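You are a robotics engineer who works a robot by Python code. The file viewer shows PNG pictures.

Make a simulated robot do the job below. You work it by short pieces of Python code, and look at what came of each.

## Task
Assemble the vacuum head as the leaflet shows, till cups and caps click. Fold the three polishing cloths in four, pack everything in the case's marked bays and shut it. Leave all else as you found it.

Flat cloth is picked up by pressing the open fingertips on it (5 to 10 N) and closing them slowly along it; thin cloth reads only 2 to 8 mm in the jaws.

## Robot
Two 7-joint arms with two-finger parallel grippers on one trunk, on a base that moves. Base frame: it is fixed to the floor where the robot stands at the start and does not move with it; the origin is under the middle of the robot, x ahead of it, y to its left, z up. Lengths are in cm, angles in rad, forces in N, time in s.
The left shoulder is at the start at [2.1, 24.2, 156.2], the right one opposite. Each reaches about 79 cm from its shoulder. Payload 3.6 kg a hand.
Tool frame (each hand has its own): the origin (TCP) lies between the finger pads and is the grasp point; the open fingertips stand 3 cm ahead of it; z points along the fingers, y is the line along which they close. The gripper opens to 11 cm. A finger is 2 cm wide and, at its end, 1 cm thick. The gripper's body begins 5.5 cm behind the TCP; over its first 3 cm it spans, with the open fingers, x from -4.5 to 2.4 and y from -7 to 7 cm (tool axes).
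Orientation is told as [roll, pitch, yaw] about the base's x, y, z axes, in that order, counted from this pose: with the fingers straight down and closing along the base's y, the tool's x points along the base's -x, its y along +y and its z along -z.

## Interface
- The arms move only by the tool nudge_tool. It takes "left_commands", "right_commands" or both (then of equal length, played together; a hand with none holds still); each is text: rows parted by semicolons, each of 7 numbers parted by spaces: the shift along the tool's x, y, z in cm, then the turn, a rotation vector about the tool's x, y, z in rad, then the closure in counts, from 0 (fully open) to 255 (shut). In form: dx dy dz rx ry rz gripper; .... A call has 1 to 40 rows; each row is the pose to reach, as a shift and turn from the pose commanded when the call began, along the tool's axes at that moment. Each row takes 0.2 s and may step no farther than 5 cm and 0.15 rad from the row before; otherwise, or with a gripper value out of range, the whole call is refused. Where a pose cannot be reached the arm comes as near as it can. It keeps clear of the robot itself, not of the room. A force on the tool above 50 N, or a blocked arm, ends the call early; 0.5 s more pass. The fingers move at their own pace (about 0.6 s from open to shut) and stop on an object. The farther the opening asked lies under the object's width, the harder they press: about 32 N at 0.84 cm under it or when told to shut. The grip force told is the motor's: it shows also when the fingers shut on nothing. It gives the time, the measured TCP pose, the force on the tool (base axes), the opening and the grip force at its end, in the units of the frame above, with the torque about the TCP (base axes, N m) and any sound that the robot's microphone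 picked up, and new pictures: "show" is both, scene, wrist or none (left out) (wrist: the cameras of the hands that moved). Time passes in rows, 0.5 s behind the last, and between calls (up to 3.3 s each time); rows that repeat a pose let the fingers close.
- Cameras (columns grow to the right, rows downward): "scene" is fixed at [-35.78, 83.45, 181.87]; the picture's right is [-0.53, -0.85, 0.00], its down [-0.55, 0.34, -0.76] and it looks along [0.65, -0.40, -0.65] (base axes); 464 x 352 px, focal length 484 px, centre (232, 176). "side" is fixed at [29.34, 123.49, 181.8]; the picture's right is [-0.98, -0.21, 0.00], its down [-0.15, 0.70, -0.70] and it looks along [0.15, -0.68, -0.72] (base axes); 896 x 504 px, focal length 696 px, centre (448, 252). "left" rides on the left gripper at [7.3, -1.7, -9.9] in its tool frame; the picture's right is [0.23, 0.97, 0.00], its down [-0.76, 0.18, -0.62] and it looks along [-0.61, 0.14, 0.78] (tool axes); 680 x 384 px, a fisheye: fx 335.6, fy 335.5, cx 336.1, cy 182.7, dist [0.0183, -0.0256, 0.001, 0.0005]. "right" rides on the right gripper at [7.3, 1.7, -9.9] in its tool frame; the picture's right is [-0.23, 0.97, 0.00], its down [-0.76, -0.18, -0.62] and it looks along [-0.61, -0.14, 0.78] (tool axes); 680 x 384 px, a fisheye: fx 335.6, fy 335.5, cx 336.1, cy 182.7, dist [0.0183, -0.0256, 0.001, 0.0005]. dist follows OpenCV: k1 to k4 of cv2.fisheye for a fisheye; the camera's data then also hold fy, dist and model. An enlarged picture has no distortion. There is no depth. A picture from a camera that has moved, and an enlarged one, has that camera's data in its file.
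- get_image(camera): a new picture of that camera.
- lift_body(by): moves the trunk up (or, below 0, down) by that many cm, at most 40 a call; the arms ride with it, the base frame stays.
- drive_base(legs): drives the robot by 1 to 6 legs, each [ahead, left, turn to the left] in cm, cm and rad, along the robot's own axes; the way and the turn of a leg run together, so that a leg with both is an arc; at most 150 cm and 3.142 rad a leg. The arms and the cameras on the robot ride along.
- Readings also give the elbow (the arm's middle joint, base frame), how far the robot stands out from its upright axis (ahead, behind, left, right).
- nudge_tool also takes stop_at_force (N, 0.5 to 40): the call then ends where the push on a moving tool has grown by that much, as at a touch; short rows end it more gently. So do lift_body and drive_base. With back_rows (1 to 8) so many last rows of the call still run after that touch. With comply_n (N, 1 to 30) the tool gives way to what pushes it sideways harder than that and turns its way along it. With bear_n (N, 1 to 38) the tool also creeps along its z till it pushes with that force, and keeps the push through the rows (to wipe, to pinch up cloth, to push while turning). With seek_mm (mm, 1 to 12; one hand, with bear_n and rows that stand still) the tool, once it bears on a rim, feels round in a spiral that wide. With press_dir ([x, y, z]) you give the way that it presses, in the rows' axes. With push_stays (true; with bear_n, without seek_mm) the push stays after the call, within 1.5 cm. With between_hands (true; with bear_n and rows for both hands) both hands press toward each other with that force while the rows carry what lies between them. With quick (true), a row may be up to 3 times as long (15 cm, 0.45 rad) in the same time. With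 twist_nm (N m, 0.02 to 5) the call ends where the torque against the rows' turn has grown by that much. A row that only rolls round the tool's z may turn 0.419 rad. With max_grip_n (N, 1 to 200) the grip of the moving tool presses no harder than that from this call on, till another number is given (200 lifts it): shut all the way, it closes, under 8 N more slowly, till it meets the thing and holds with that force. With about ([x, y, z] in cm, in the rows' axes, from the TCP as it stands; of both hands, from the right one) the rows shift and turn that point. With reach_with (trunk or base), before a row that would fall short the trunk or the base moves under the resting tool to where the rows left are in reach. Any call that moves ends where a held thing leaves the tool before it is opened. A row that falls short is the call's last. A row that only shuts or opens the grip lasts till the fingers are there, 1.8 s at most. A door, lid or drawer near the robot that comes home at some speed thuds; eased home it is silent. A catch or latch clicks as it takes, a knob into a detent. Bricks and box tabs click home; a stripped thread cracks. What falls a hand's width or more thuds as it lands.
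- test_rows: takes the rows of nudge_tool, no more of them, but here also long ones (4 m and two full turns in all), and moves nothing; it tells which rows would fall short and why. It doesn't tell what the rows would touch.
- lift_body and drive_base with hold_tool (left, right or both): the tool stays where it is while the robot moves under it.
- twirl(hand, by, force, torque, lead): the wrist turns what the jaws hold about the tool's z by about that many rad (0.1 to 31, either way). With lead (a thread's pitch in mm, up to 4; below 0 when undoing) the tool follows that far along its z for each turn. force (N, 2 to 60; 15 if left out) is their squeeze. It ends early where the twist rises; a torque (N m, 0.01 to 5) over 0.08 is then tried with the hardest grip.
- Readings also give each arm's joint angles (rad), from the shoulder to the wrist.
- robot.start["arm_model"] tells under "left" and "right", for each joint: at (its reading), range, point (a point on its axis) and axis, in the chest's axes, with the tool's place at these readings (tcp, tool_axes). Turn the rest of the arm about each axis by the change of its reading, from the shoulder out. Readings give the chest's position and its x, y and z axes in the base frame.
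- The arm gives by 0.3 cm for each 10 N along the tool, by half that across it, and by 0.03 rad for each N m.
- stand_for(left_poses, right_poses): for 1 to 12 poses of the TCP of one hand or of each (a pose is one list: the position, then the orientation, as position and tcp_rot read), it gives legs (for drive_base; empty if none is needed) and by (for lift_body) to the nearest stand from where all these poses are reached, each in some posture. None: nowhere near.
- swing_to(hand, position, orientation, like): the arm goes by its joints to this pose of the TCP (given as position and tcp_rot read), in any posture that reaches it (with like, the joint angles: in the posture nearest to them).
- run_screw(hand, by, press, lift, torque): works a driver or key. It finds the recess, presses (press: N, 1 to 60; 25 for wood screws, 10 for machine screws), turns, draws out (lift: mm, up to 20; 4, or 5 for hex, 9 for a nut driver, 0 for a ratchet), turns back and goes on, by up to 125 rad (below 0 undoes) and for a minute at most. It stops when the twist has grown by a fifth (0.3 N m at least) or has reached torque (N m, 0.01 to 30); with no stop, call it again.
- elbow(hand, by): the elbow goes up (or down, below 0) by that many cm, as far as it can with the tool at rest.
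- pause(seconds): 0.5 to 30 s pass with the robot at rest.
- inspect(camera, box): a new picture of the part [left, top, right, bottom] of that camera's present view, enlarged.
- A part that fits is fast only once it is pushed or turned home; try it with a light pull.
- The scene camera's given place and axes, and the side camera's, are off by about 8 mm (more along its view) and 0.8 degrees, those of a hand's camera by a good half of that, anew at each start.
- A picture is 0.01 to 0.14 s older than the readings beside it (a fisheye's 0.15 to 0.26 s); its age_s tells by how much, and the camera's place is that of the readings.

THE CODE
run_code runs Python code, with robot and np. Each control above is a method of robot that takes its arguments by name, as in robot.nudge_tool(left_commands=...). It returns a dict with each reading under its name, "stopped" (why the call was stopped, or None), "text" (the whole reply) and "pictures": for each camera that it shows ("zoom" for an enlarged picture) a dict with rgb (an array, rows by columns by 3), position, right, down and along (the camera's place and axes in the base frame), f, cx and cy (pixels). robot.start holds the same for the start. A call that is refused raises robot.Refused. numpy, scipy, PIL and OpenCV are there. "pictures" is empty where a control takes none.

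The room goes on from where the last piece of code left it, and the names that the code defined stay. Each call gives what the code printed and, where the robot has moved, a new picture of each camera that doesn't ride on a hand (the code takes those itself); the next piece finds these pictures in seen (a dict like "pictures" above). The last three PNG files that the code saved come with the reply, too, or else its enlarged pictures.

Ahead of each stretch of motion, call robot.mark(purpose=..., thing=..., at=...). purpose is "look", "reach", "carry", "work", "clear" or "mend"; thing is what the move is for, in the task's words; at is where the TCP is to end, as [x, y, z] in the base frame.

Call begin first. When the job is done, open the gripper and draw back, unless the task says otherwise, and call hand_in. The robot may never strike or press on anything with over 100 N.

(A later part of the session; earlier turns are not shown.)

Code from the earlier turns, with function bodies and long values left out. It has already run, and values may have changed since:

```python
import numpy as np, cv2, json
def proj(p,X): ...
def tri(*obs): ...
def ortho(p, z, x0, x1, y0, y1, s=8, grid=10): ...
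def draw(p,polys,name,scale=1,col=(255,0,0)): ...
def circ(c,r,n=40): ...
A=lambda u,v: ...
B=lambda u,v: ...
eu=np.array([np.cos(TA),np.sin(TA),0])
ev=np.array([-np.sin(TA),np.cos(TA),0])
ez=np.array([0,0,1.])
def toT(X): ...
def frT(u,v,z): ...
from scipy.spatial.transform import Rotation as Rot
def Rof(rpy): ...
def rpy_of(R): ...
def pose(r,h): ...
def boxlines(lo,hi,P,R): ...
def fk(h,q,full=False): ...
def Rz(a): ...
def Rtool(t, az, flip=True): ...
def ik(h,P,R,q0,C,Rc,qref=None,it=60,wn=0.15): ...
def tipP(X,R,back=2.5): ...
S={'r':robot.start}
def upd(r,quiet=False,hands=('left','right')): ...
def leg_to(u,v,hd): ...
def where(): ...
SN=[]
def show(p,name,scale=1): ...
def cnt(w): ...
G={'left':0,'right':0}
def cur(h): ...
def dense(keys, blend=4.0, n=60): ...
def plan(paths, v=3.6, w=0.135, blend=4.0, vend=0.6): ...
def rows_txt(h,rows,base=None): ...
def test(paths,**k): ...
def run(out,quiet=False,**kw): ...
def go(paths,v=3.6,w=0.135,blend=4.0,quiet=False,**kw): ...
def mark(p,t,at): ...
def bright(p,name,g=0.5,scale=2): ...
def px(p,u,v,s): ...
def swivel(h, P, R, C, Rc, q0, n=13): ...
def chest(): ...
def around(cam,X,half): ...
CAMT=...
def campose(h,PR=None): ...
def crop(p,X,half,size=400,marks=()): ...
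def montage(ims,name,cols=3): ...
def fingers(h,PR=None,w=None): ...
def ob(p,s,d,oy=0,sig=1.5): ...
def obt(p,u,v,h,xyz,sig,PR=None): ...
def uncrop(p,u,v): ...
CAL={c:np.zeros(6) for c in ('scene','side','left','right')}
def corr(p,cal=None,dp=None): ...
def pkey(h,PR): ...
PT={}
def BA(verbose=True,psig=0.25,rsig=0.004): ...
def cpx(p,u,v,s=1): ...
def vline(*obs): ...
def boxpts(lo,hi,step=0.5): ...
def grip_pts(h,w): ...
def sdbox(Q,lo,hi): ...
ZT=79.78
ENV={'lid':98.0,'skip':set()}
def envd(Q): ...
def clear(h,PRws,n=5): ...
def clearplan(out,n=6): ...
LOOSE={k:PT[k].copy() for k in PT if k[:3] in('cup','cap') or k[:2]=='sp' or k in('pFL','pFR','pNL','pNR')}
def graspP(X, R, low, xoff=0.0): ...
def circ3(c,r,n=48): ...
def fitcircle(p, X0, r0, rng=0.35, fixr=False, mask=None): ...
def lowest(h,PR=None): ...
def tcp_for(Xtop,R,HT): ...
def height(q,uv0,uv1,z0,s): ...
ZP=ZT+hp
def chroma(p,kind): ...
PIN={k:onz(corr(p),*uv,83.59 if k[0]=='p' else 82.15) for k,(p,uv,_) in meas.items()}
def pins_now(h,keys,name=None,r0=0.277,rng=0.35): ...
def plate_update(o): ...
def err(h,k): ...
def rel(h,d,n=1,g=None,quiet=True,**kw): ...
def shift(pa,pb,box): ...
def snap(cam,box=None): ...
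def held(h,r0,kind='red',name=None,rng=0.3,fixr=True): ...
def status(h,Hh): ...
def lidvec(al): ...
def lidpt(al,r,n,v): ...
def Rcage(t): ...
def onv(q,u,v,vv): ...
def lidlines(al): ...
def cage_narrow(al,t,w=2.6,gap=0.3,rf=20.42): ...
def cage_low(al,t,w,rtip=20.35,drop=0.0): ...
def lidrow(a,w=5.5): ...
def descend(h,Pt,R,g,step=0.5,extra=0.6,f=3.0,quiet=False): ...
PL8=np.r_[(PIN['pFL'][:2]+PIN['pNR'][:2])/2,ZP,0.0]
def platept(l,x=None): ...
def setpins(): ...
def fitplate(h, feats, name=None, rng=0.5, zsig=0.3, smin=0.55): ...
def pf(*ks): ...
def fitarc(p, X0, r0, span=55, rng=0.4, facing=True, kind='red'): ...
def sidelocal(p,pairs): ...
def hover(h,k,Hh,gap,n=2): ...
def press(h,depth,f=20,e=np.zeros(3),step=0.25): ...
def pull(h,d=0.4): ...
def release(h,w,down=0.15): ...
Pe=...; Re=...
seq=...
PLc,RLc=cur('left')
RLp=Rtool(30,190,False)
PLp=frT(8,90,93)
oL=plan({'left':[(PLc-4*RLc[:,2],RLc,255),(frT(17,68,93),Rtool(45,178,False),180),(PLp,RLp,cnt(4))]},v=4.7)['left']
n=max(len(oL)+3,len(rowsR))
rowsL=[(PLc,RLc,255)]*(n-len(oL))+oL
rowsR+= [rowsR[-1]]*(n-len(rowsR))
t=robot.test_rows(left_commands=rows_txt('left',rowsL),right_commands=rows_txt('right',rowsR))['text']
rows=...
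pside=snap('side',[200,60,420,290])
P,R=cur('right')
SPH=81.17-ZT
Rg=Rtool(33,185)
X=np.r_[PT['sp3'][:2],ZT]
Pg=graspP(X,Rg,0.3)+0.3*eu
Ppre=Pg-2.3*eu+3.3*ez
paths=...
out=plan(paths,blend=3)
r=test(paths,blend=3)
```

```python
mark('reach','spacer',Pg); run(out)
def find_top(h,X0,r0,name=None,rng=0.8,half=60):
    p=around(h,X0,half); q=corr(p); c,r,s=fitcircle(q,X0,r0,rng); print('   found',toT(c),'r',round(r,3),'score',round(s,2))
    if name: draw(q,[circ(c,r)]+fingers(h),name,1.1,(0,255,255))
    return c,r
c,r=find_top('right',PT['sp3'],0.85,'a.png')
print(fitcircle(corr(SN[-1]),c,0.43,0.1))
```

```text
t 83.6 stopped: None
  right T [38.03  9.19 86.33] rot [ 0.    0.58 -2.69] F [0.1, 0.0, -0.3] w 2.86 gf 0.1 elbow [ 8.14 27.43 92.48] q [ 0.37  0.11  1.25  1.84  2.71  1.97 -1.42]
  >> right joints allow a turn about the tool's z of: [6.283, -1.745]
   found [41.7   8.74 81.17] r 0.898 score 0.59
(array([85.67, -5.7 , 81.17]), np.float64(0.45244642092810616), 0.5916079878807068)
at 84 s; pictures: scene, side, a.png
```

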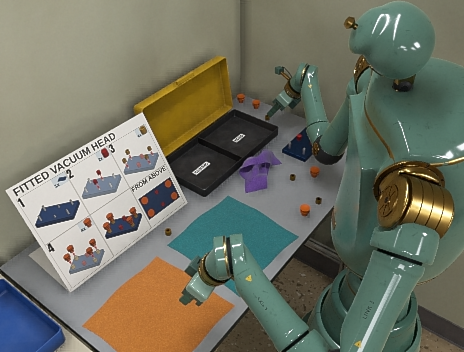

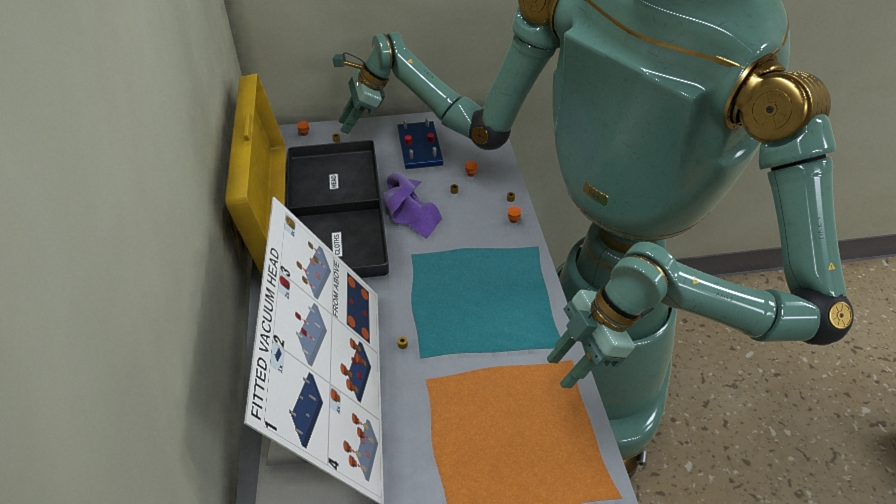

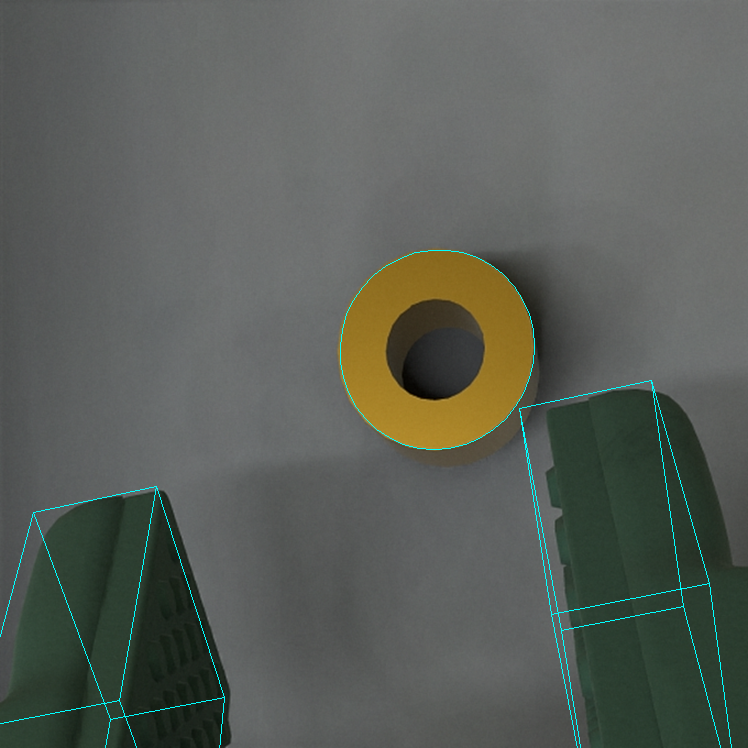

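```python
CAL['right'][:3]+=CAMT['right'][1].T@np.array([0,-0.1,0])
P,R=cur('right'); c=c-0.1*R[:,1]
def fwd(R): f=R[:,2].copy(); f[2]=0; n=np.linalg.norm(f); return f/n if n>0.2 else f*0
Pg=graspP(np.r_[c[:2],ZT],Rg,0.3)+0.35*fwd(Rg)
go({'right':[(Pg,Rg,None)]},v=1.8,quiet=True)
c,r=find_top('right',c,0.9,None,0.4)
P,R=cur('right'); print('in tool',R.T@(c-P),'lowest',lowest('right'))
r=run({'right':[(P,R,255)]})
HT=R.T@(c-P); HT[1]=0
def heldtop(h,r0,name=None,rng=0.3):
    P,R=cur(h); Xt=P+R@HT; p=around(h,Xt,55); q=corr(p); c,r,s=fitcircle(q,Xt,r0,rng)
    print('   part in tool',np.round(R.T@(c-P),3).tolist(),'r',round(r,3),'score',round(s,2))
    if name: draw(q,[circ(c,r)],name,1.0,(0,255,255))
    return R.T@(c-P)
HT=heldtop('right',0.452,'a.png')
```

```text
found [41.68  8.85 81.17] r 0.899 score 0.59
in tool [-0.18 -0.04  2.18] lowest 80.02863191365289
t 85.8 stopped: None
  right T [40.69  8.73 83.19] rot [-0.    0.57 -2.68] F [0.0, -0.1, -0.6] w 1.67 gf 31.7 elbow [12.92 30.37 94.69] q [ 0.58  0.11  1.4   1.66  2.6   1.83 -1.58]
  >> right joints allow a turn about the tool's z of: [5.585, -1.745]
   part in tool [-0.259, 0.029, 2.131] r 0.447 score 0.59
at 86 s; pictures: scene, side, a.png
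```

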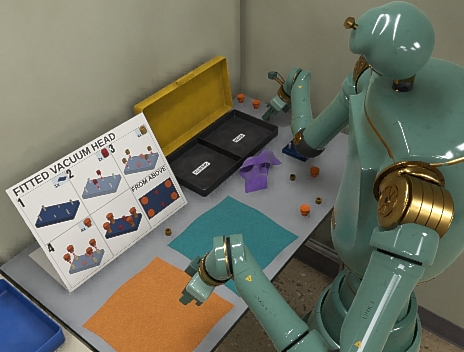

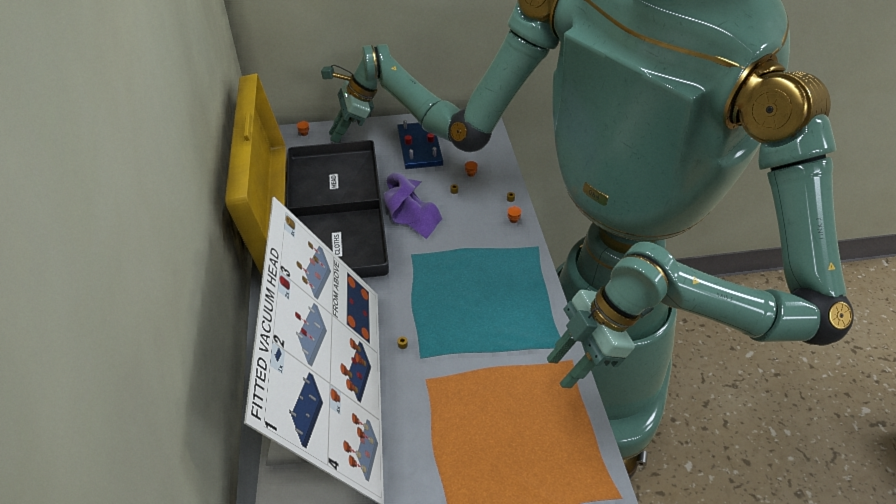

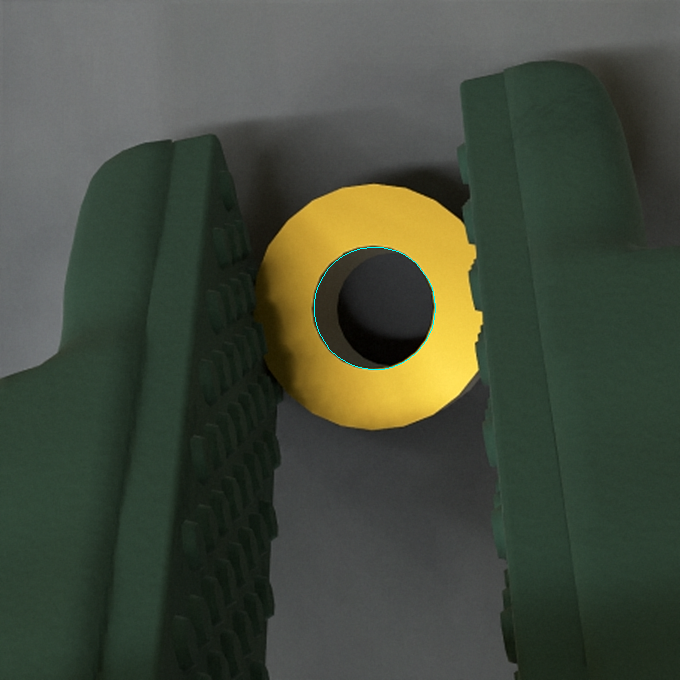

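```python
del LOOSE['sp3']; ENV['skip']=set()
for k in ('pFL','pFR','pNL','pNR'): LOOSE[k]=PIN[k].copy()
P,R=cur('right'); Ri=Rtool(33,183)
PL8[2]=ZP+0.1; setpins()
Pl=tcp_for(PIN['pFR']+(0.7+SPH)*ez,Ri,HT)
paths={'right':[(P+5.5*ez-1*eu,R),(Pl+2.5*ez+1.0*eu,Ri),(Pl,Ri)]}
out=plan(paths,blend=2.5); clearplan(out)
mark('carry','spacer',Pl-3*ez); run(out)
show(snap('right'),'a.png',1.3)
HT=heldtop('right',0.452,'b.png')
fitplate('right',pf('pFL','pNL','pFR'),'c.png',smin=0.5); e=err('right','pFR')
```

```text
clearance: [('finger', 'pFR', 0.93), ('finger', 'table', 2.14), ('finger', 'plate', 3.35), ('finger', 'pNR', 4.19), ('finger', 'cap1', 4.39), ('body', 'wallR', 4.53)]
t 87.8 stopped: None
  right T [23.84  8.87 87.62] rot [ 0.    0.58 -2.71] F [0.0, 0.0, -0.5] w 1.67 gf 32.2 elbow [ 1.5  31.62 91.2 ] q [ 0.28 -0.12  1.57  2.24  2.66  2.3  -1.8 ]
  >> right joints allow a turn about the tool's z of: [6.283, -1.396]
   part in tool [-0.247, 0.006, 2.139] r 0.454 score 0.57
   skip pNL 0.209 0.26
   skip pFR 0.266 0.39
   plate [22.04 14.56 81.41] yaw 0.14 px res [0.0, 0.0]
   pin - part (u,v) [-0.05 -0.36]
at 88 s; pictures: scene, side, a.png, b.png, c.png
```

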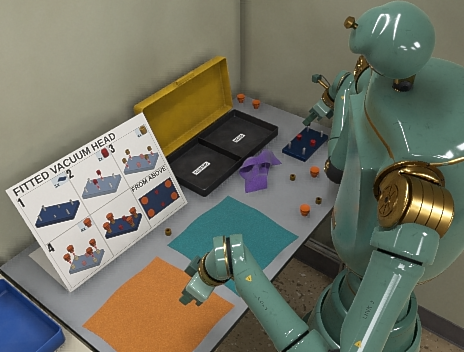

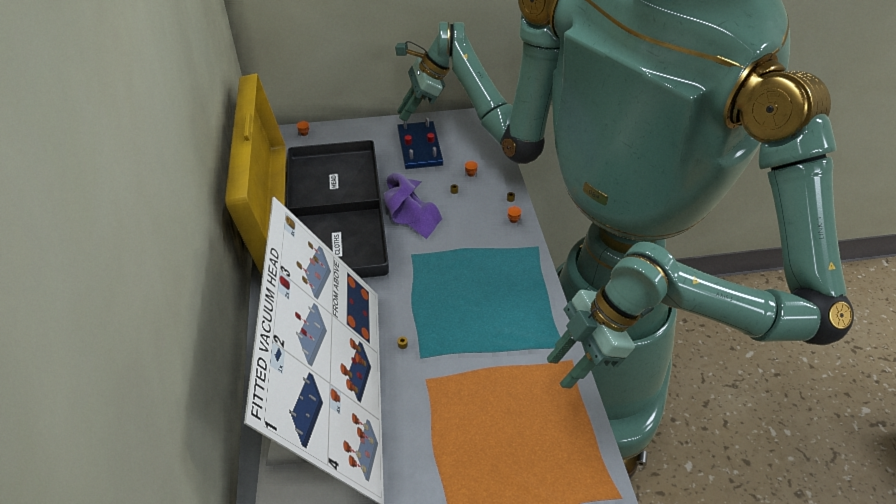

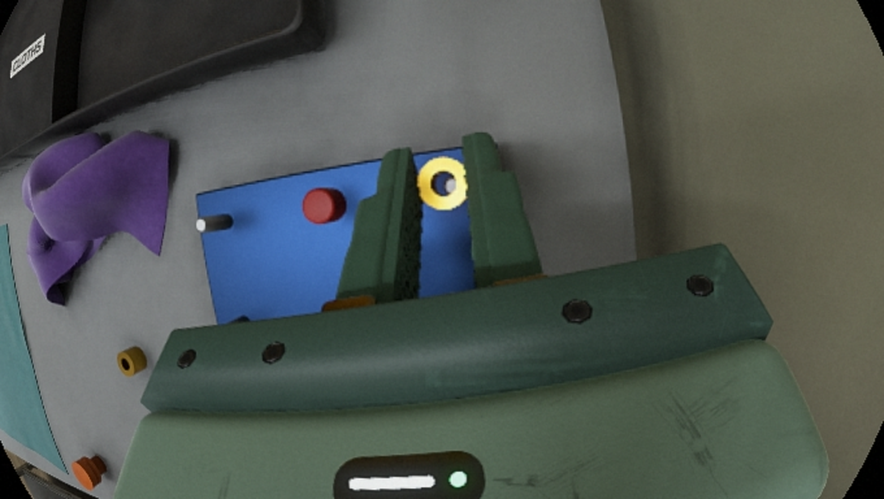

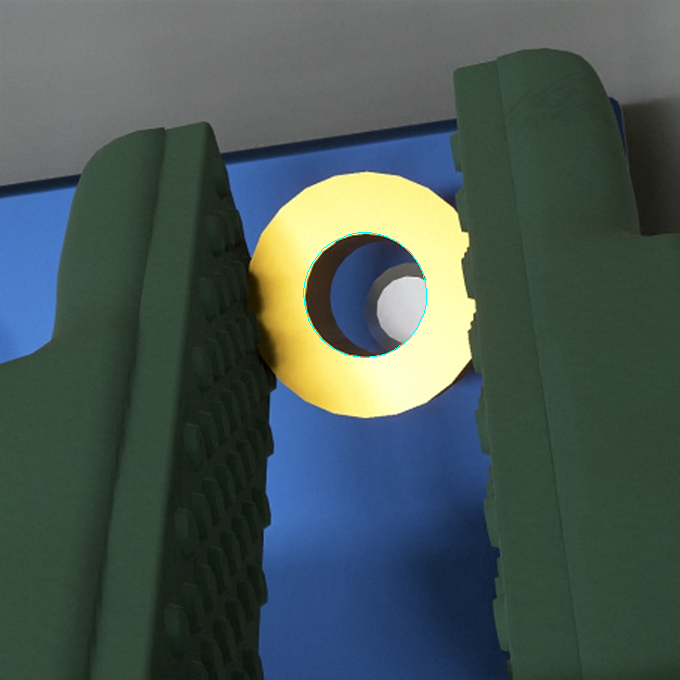

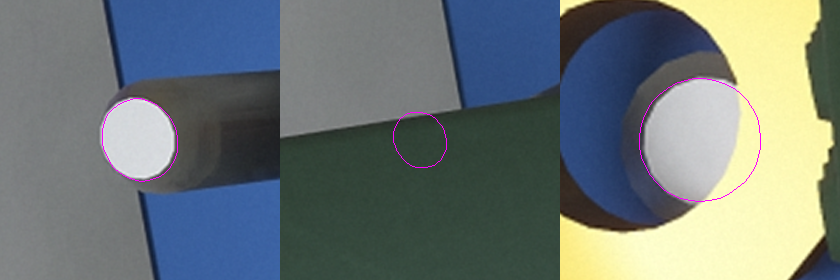

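```python
def pin_in_hole(h,k,name=None):
    P,R=cur(h); Xt=P+R@HT; p=around(h,Xt,45); q=corr(p)
    m=np.zeros(p['rgb'].shape[:2],np.uint8); m2=m.copy()
    cv2.fillPoly(m,[proj(q,circ(Xt,0.42)).round().astype(np.int32)],1); cv2.fillPoly(m2,[proj(q,circ(Xt-SPH*ez,0.43)).round().astype(np.int32)],1); m=(m&m2).astype(np.float32)
    img=np.log(cv2.GaussianBlur(p['rgb'].astype(np.float32).mean(2),(0,0),1.0)+12)
    t=np.linspace(0,2*np.pi,90,endpoint=False); cs=np.stack([np.cos(t),np.sin(t),0*t],1); c=PIN[k].copy(); dl=0.017
    def samp(I,Q): uv=proj(q,Q).astype(np.float32); return cv2.remap(I,uv[...,0],uv[...,1],cv2.INTER_LINEAR)
    for R_,n in ((0.6,30),(0.03,8)):
        gx,gy=np.meshgrid(np.linspace(-R_,R_,2*n+1),np.linspace(-R_,R_,2*n+1)); cc=c+np.stack([gx.ravel(),gy.ravel(),0*gx.ravel()],1)
        g=samp(img,cc[:,None]+cs[None]*(0.277-dl))-samp(img,cc[:,None]+cs[None]*(0.277+dl))
        s=(np.clip(g,-0.5,0.5)*samp(m,cc[:,None]+cs[None]*(0.277+dl))).mean(1); c=cc[s.argmax()]
    if name: crop(q,Xt,110,500,[circ(c,0.277),circ(Xt,0.452),circ(Xt-SPH*ez,0.452)])[0].save(name)
    e=c-Xt; e[2]=0; print('   pin - hole (u,v)',np.round([e@eu,e@ev],3),'score',round(float(s.max()),2),'gap',round(Xt[2]-SPH-c[2],2)); return e,s.max(),c
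e,s,c=pin_in_hole('right','pFR','a.png')
rel('right',e-0.25*ez,2)
e,s,c=pin_in_hole('right','pFR','b.png')
```

```text
pin - hole (u,v) [-0.11 -0.13] score 0.25 gap 0.61
   pin - hole (u,v) [ 0.04 -0.02] score 0.39 gap 0.39
at 89 s; pictures: scene, side, a.png, b.png
```

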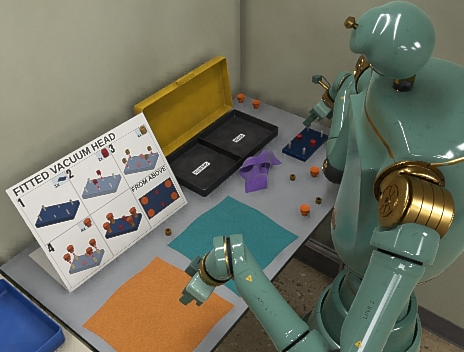

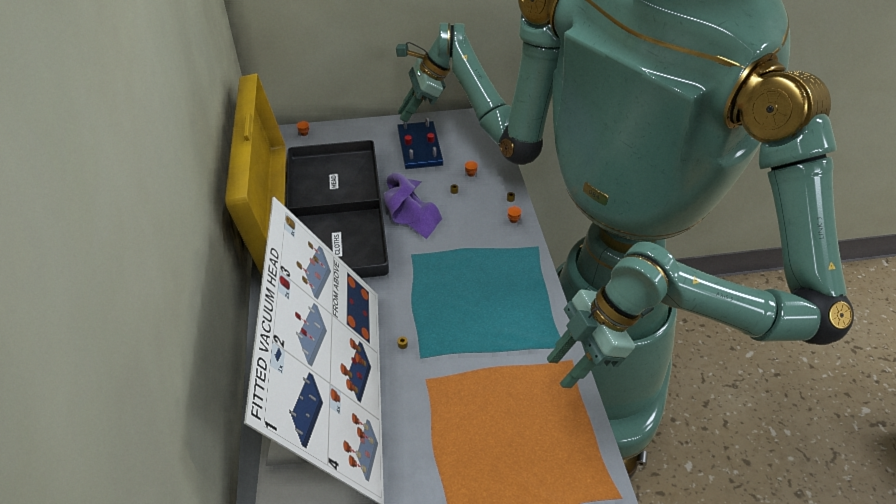

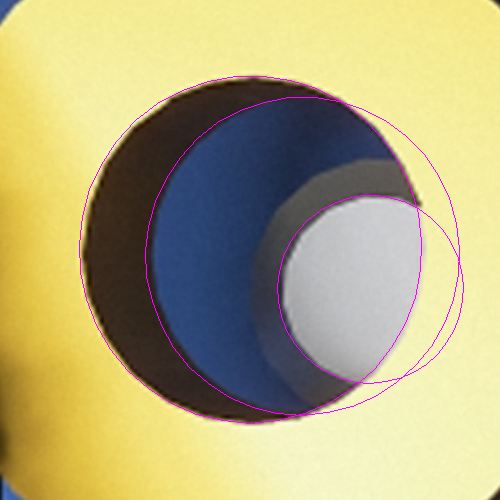

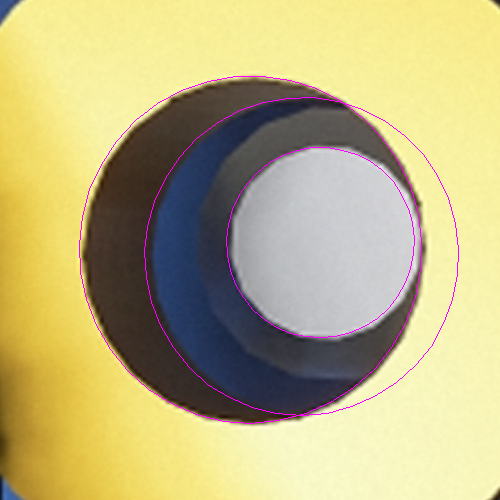

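```python
P,R=cur('right'); mark('work','spacer',P-2.7*ez)
r=press('right',3.3,6,e*0.7,0.35); status('right',SPH)
e,s,c2=pin_in_hole('right','pFR','b.png')
psd=around('side',PIN['sN'],42); crop(corr(psd),platept((0,-2,0)),150,720)[0].save('a.png')
```

```text
t 91.1 stopped: stopped in row 10 (right hand): the force on the tool changed by as much as was asked; the commanded pose now lies on the row's line, as far along as the tool got
  right T [23.78  8.79 84.86] rot [ 0.    0.58 -2.71] F [0.2, 0.2, 1.7] w 1.67 gf 31.6 elbow [ 4.73 34.41 92.2 ] q [ 0.43 -0.14  1.7   2.17  2.61  2.23 -1.96]
  >> right joints allow a turn about the tool's z of: [6.283, -0.524]
  >> stopped in row 10 (right hand): the force on the tool changed by as much as was asked; the commanded pose now lies on the row's line, as far along as the tool got
   part bottom z 81.54 F [0.2, 0.2, 1.7]
   pin - hole (u,v) [-0.03 -0.  ] score 0.27 gap -2.15
at 91 s; pictures: scene, side, b.png, a.png
```

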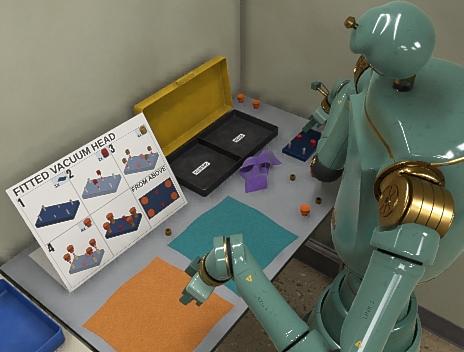

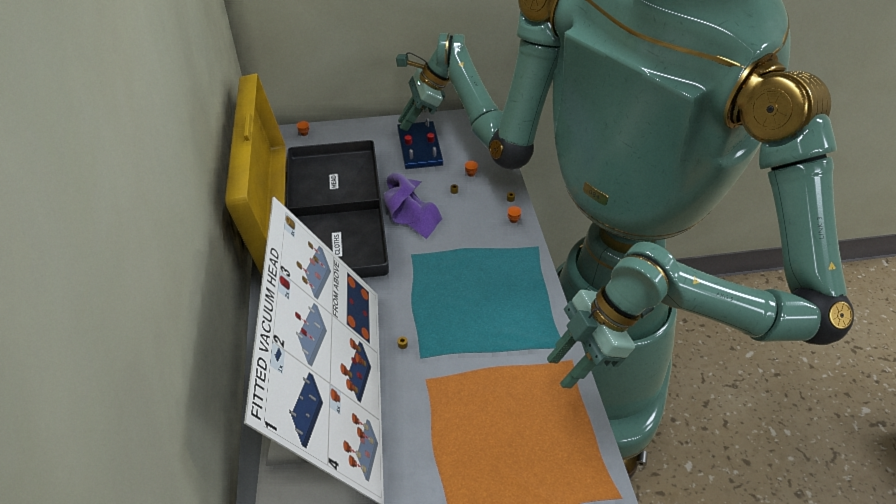

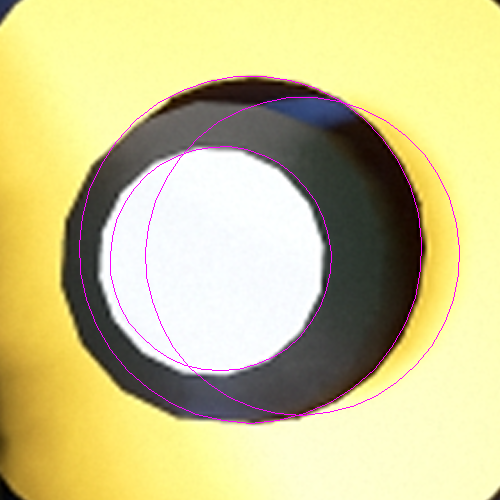

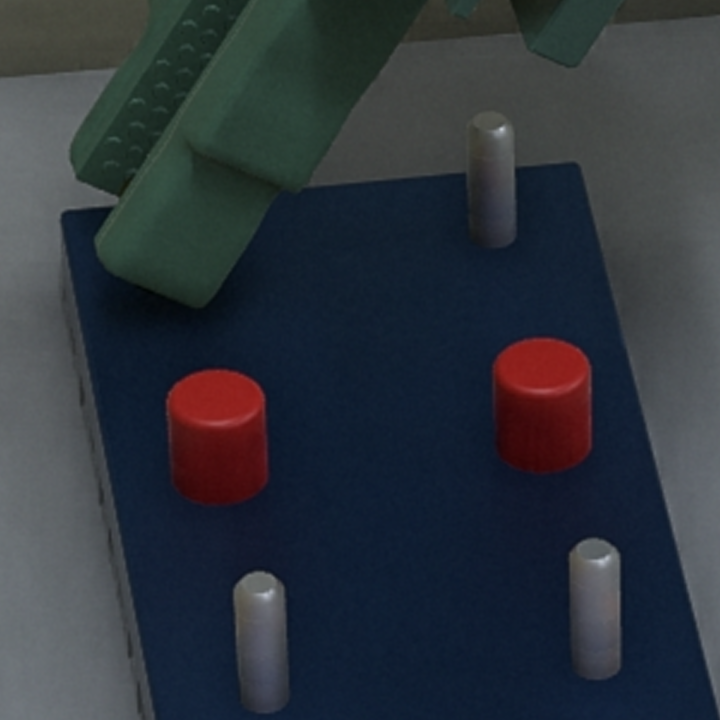

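```python
P,R=cur('right'); PL8[:2]+=(P+R@HT)[:2]-PIN['pFR'][:2]; setpins()
mark('clear','spacer',P+5*ez); release('right',2.9,0.0)
def approach(h,key,az,thing,via=(),t=33,w=2.9,low=0.3,fw=0.35,up=5,do=True,z0=None):
    global Rg,Pg
    P,R=cur(h); Rg=Rtool(t,az); X=np.r_[LOOSE[key][:2],ZT if z0 is None else z0]; Pg=graspP(X,Rg,low)+fw*fwd(Rg)
    Ppre=Pg-2.3*fwd(Rg)+3.3*ez; ENV['skip']={key}; clear(h,[(Pg,Rg,w)],4)
    paths={h:[(P+up*ez,R,None)]+list(via)+[(Ppre+3.5*ez-1.2*fwd(Rg),Rg,cnt(w)),(Ppre,Rg,cnt(w))]}
    out=plan(paths,blend=3); ENV['skip']=set(); clearplan(out); r=test({h:paths[h]+[(Pg,Rg,None)]},blend=3)
    if do and 'every row' in r['text']:
        mark('reach',thing,Pg); run(out); return True
    return False
if approach('right','sp4',208,'spacer',via=[(frT(30,35,93),Rtool(33,205),None)]):
    c,r=find_top('right',LOOSE['sp4'],0.9,'a.png',0.9)
```

```text
clearance: [('finger', 'table', 0.3), ('finger', 'leaflet', 4.58), ('body', 'table', 6.67), ('box', 'table', 6.78)]
  clearance: [('finger', 'pFR', 0.55), ('finger', 'plate', 2.33), ('finger', 'cap1', 2.79), ('finger', 'sp4', 3.04), ('finger', 'table', 3.6), ('finger', 'pNR', 3.69)]
23 rows: right hand would fall short: row 11, 12, 13, 14, 15, 16, 17, 18, 19, 20, 21, 22, 23 (row 11: joint 2, 3 at its end (1 is at the shoulder); short by 2.2 cm and 0.0 rad; another posture of the arm reaches the last pose; with reach_with the robot looks for a place from which the rows are in reach)
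at 92 s; pictures: scene, side
```

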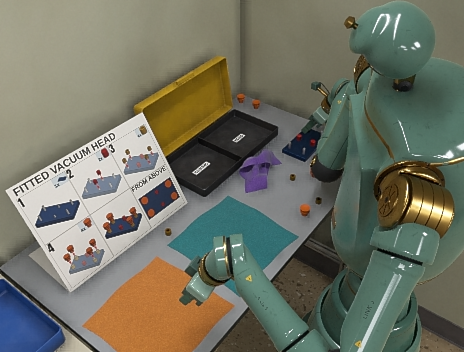

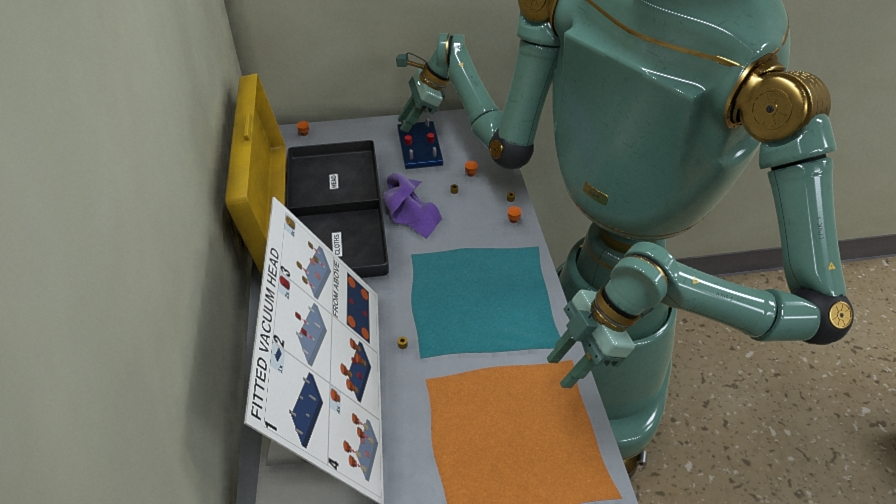

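```python
for az,via in [(235,[(frT(32,30,93),Rtool(33,225),None)]),(250,[(frT(30,30,93),Rtool(33,240),None)]),(225,[(frT(36,28,93),Rtool(33,215),None),(frT(36,55,93),Rtool(33,225),None)]),(260,[(frT(28,25,93),Rtool(33,250),None)])]:
    print(az); approach('right','sp4',az,'spacer',via=via,do=False)
C,Rc=chest()
for az in (208,235):
    R=Rtool(33,az); P=graspP(np.r_[LOOSE['sp4'][:2],ZT],R,0.3)
    for s,q,el in swivel('right',P,R,C,Rc,[0.6,0,-0.2,1.2,2.6,1.5,-0.5],6)[::2]: print('  ',az,s,q,el)
```

```text
235
  clearance: [('finger', 'table', 0.3), ('finger', 'leaflet', 4.17), ('body', 'table', 6.67), ('box', 'table', 6.78)]
  clearance: [('finger', 'pFR', 0.55), ('finger', 'plate', 2.41), ('finger', 'cap1', 2.81), ('finger', 'sp4', 3.04), ('finger', 'table', 3.6), ('finger', 'pNR', 3.73)]
22 rows: right hand would fall short: row 12, 13, 14, 15, 16, 17, 18, 19, 20, 21, 22 (row 12: joint 2, 3 at its end (1 is at the shoulder); short by 0.5 cm and 0.0 rad; another posture of the arm reaches the last pose; with reach_with the robot looks for a place from which the rows are in reach)
250
  clearance: [('finger', 'table', 0.3), ('finger', 'leaflet', 4.19), ('body', 'leaflet', 5.85), ('body', 'table', 6.67)]
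  clearance: [('finger', 'pFR', 0.55), ('finger', 'plate', 2.41), ('finger', 'cap1', 2.81), ('finger', 'sp4', 3.04), ('finger', 'table', 3.6), ('finger', 'pNR', 3.73)]
23 rows: right hand would fall short: row 15 (row 15: the arm would meet the robot's body; short by 3.6 cm and 0.017 rad; another posture of the arm reaches the last pose; with reach_with the robot looks for a place from which the rows are in reach)
225
  clearance: [('finger', 'table', 0.3), ('finger', 'leaflet', 4.25), ('body', 'table', 6.67), ('box', 'table', 6.78)]
  clearance: [('finger', 'pFR', 0.55), ('finger', 'plate', 2.42), ('finger', 'cap1', 2.81), ('finger', 'sp4', 3.04), ('finger', 'table', 3.6), ('finger', 'pNR', 3.74)]
24 rows: right hand would fall short: row 14, 15, 16, 17, 18, 19, 20, 21, 22, 23, 24 (row 14: joint 2, 3 at its end (1 is at the shoulder); short by 1.9 cm and 0.017 rad; another posture of the arm reaches the last pose; with reach_with the robot looks for a place from which the rows are in reach)
260
  clearance: [('finger', 'table', 0.3), ('finger', 'leaflet', 4.3), ('body', 'leaflet', 4.88), ('body', 'table', 6.67)]
  clearance: [('finger', 'pFR', 0.55), ('finger', 'plate', 2.39), ('finger', 'cap1', 2.8), ('finger', 'sp4', 3.04), ('finger', 'table', 3.6), ('finger', 'pNR', 3.72)]
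26 rows: every row is in reach
   208 -6 [ 0.84  0.1  -1.02  1.28  2.86  1.55  0.55] [16.8  39.11 99.76]
   208 -4 [ 0.71 -0.   -0.78  1.28  2.67  1.57  0.36] [13.07 40.11 97.5 ]
   208 -2 [ 0.61 -0.14 -0.53  1.28  2.49  1.54  0.18] [ 8.89 41.98 96.23]
   208 1 [ 0.51 -0.4  -0.16  1.28  2.25  1.42 -0.07] [ 2.75 46.18 96.85]
   208 3 [ 0.51 -0.4  -0.16  1.28  2.25  1.42 -0.07] [ 2.75 46.18 96.85]
   208 5 [ 0.51 -0.4  -0.16  1.28  2.25  1.42 -0.07] [ 2.75 46.18 96.85]
   235 -6 [ 0.59 -0.05 -0.46  1.35  2.86  1.44 -0.36] [10.25 39.26 95.58]
   235 -4 [ 0.59 -0.05 -0.46  1.35  2.86  1.44 -0.36] [10.25 39.26 95.58]
   235 -2 [ 0.59 -0.05 -0.46  1.35  2.86  1.44 -0.36] [10.25 39.26 95.58]
   235 1 [ 0.51 -0.29 -0.14  1.35  2.64  1.45 -0.64] [ 5.01 43.56 95.73]
   235 3 [ 0.5  -0.4   0.01  1.35  2.55  1.43 -0.77] [ 2.98 45.78 96.63]
   235 5 [ 0.5  -0.4   0.01  1.35  2.55  1.43 -0.77] [ 2.98 45.78 96.63]
at 92 s; pictures: scene, side
```

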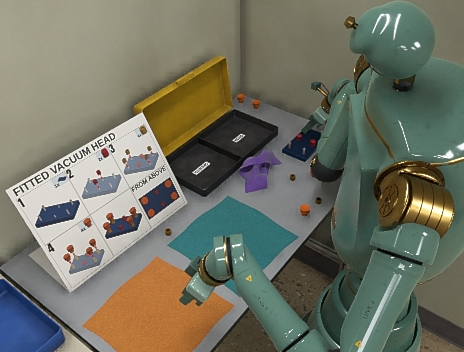

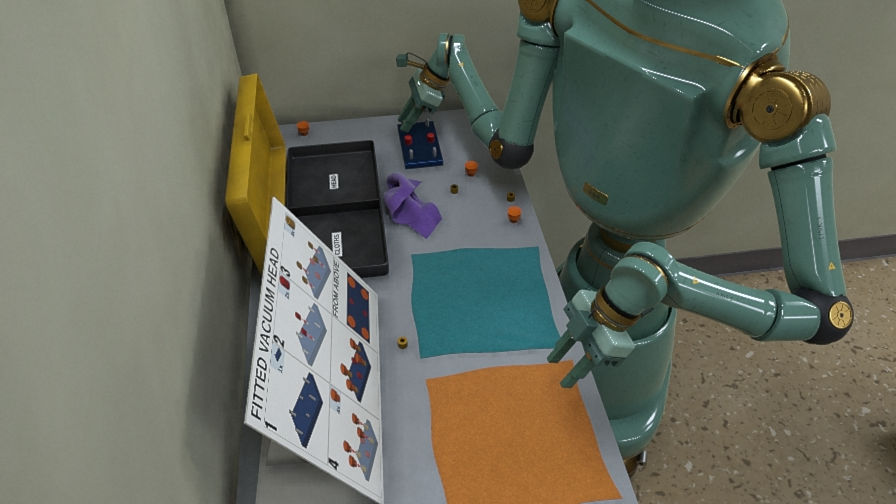

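```python
if approach('right','sp4',260,'spacer',via=[(frT(28,25,93),Rtool(33,250),None)],low=0.35):
    c,r=find_top('right',LOOSE['sp4'],0.9,'a.png',0.9)
```

```text
clearance: [('finger', 'table', 0.35), ('finger', 'leaflet', 4.32), ('body', 'leaflet', 4.91), ('body', 'table', 6.72)]
  clearance: [('finger', 'pFR', 0.55), ('finger', 'plate', 2.38), ('finger', 'cap1', 2.8), ('finger', 'sp4', 3.09), ('finger', 'table', 3.65), ('finger', 'pNR', 3.72)]
26 rows: every row is in reach
t 98.2 stopped: None
  right T [32.17 69.69 86.45] rot [ 0.    0.57 -1.38] F [0.0, -0.1, -0.2] w 2.89 gf 0.0 elbow [ 7.38 42.86 96.1 ] q [ 0.57 -0.24 -0.03  1.43  2.78  1.77 -1.28]
  >> right joints allow a turn about the tool's z of: [0.0, -1.745]
   found [32.89 72.68 81.17] r 0.891 score 0.59
at 98 s; pictures: scene, side, a.png
```

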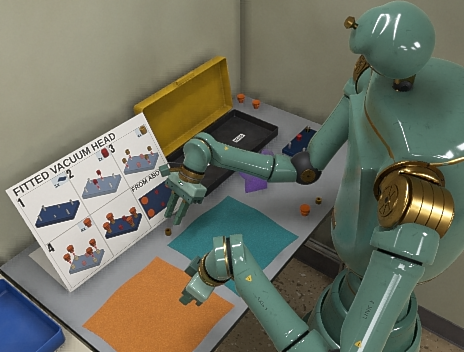

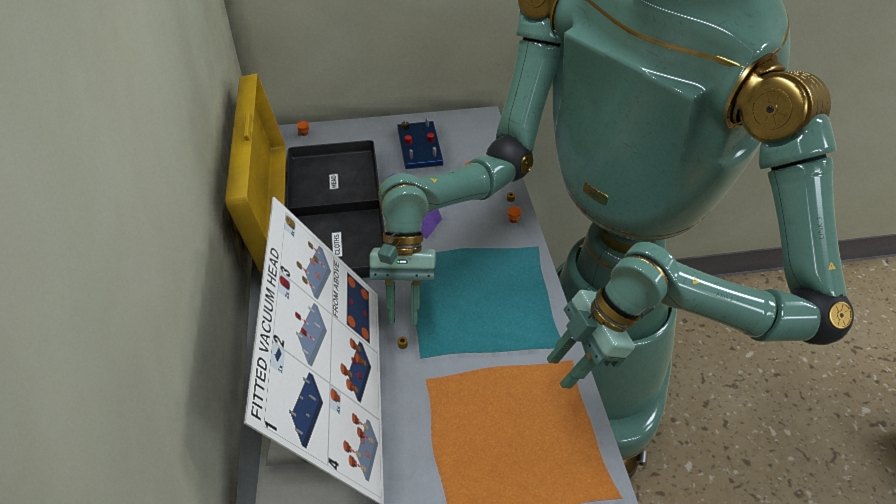

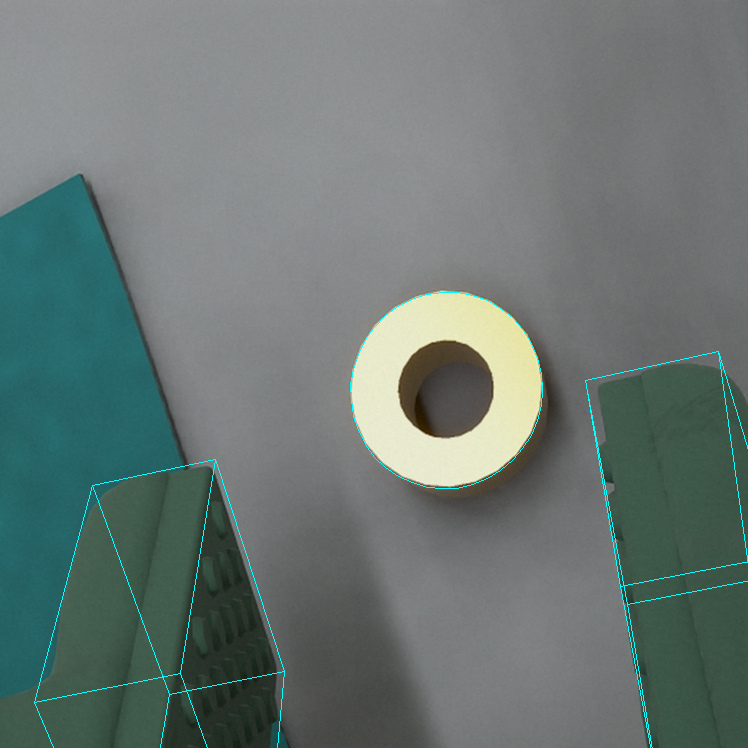

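```python
def grab(h,c,r,rtrue,Hh,low=0.3,fw=0.35,rfit=None,dz0=0.0):
    global HT
    o=corr(SN[-1])['position']; c=o+(c-o)*rtrue/r; print('   top by size',toT(c))
    Pg=graspP(np.r_[c[:2],c[2]-Hh+dz0],Rg,low)+fw*fwd(Rg)
    go({h:[(Pg,Rg,None)]},v=1.8,quiet=True)
    c,r=find_top(h,c,rtrue,None,0.5); o=corr(SN[-1])['position']; c=o+(c-o)*rtrue/r
    P,R=cur(h); t=R.T@(c-P); print('   in tool',t,'lowest above base',round(lowest(h)-(c[2]-Hh),2))
    run({h:[(P,R,255)]},True); print('   width',S['r'][h+'_grip_width'],'grip',S['r'][h+'_grip_force'])
    HT=t; HT[1]=0
def carry(h,k,Hh,az,thing,via=(),gap=0.7,up=5.5,t=33,off=0.0,do=True):
    P,R=cur(h); Ri=Rtool(t,az); Pl=tcp_for(PIN[k]+(gap+Hh)*ez,Ri,HT)+off*fwd(Ri)
    paths={h:[(P+up*ez,R,None)]+list(via)+[(Pl+2.5*ez,Ri),(Pl,Ri)]}
    out=plan(paths,blend=2.5); clearplan(out); r=test({h:paths[h]+[(Pl-off*fwd(Ri)-(gap+(2.5 if Hh<2 else 1.2))*ez,Ri)]},blend=2.5)
    if do and 'every row' in r['text']:
        mark('carry',thing,Pl-(gap+(2.28 if Hh<2 else 0.9))*ez); run(out); return True
    return False
grab('right',c,r,0.9,SPH,0.35); del LOOSE['sp4']
HT=heldtop('right',0.452)
if carry('right','pFL',SPH,235,'spacer',via=[(frT(29,45,92),Rtool(33,250),None)],up=6.5):
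    HT=heldtop('right',0.452,'b.png'); e,s,c=pin_in_hole('right','pFL','a.png')
```

```text
top by size [32.88 72.7  81.  ]
   found [32.81 72.81 81.  ] r 0.893 score 0.59
   in tool [-0.1  -0.16  2.44] lowest above base 0.42
   width 1.56 grip 31.9
   part in tool [-0.132, -0.003, 2.422] r 0.449 score 0.59
  clearance: [('finger', 'pFL', 1.1), ('finger', 'table', 2.06), ('finger', 'purple', 2.1), ('finger', 'plate', 3.52), ('finger', 'pNL', 3.6), ('finger', 'cap1', 4.68)]
20 rows: every row is in reach
t 104.3 stopped: None
  right T [24.15 19.73 87.84] rot [-0.    0.58 -1.81] F [0.0, 0.0, -0.7] w 1.56 gf 31.5 elbow [-4.09 24.47 91.1 ] q [-0.04 -0.01  1.15  2.2   2.85  2.62 -2.26]
  >> right joints allow a turn about the tool's z of: [5.585, -0.698]
   part in tool [-0.132, 0.003, 2.422] r 0.449 score 0.59
   pin - hole (u,v) [-0.03  0.08] score 0.5 gap 0.66
at 104 s; pictures: scene, side, b.png, a.png
```

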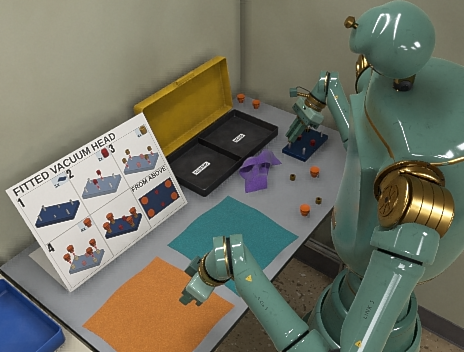

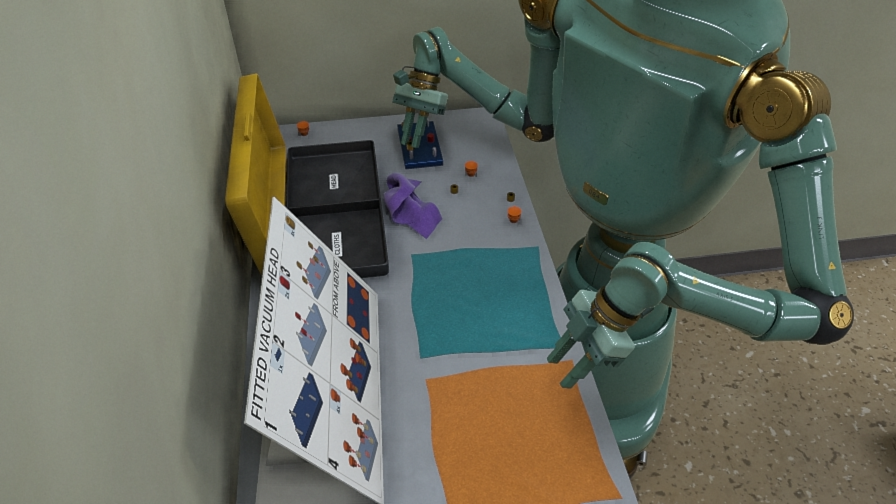

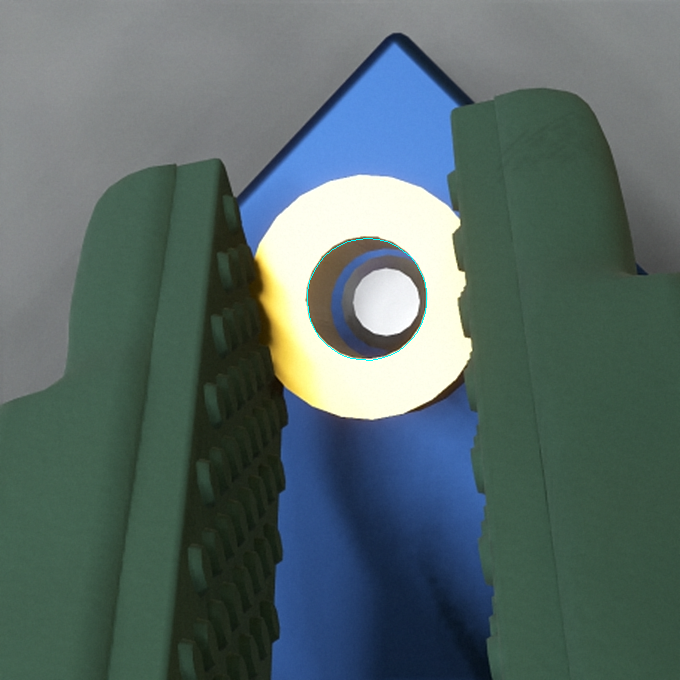

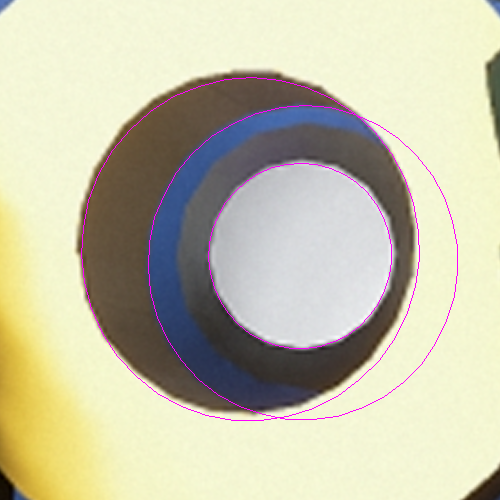

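```python
def seat_spacer(k,e):
    P,R=cur('right'); gap=(P+R@HT)[2]-SPH-PIN[k][2]; mark('work','spacer',P-(gap+2.28)*ez)
    r=press('right',gap+2.9,6,e,0.35); P,R=cur('right'); zb=(P+R@HT)[2]-SPH; print('   bottom',round(zb,2),'plate',round(PL8[2],2))
    psd=around('side',PIN['sN'],42); crop(corr(psd),platept((0,0,0)),170,680)[0].save('a.png')
    return abs(zb-PL8[2])<0.45
ok=seat_spacer('pFL',e); print(ok)
```

```text
t 107.0 stopped: stopped in row 11 (right hand): the force on the tool changed by as much as was asked; the commanded pose now lies on the row's line, as far along as the tool got
  right T [24.12 19.82 84.97] rot [ 0.    0.58 -1.8 ] F [0.1, -0.5, 1.2] w 1.56 gf 31.6 elbow [-3.72 27.33 90.79] q [ 0.03 -0.08  1.2   2.13  2.8   2.57 -2.36]
  >> right joints allow a turn about the tool's z of: [5.76, -0.698]
  >> stopped in row 11 (right hand): the force on the tool changed by as much as was asked; the commanded pose now lies on the row's line, as far along as the tool got
   bottom 81.48 plate 81.41
True
at 107 s; pictures: scene, side, a.png
```

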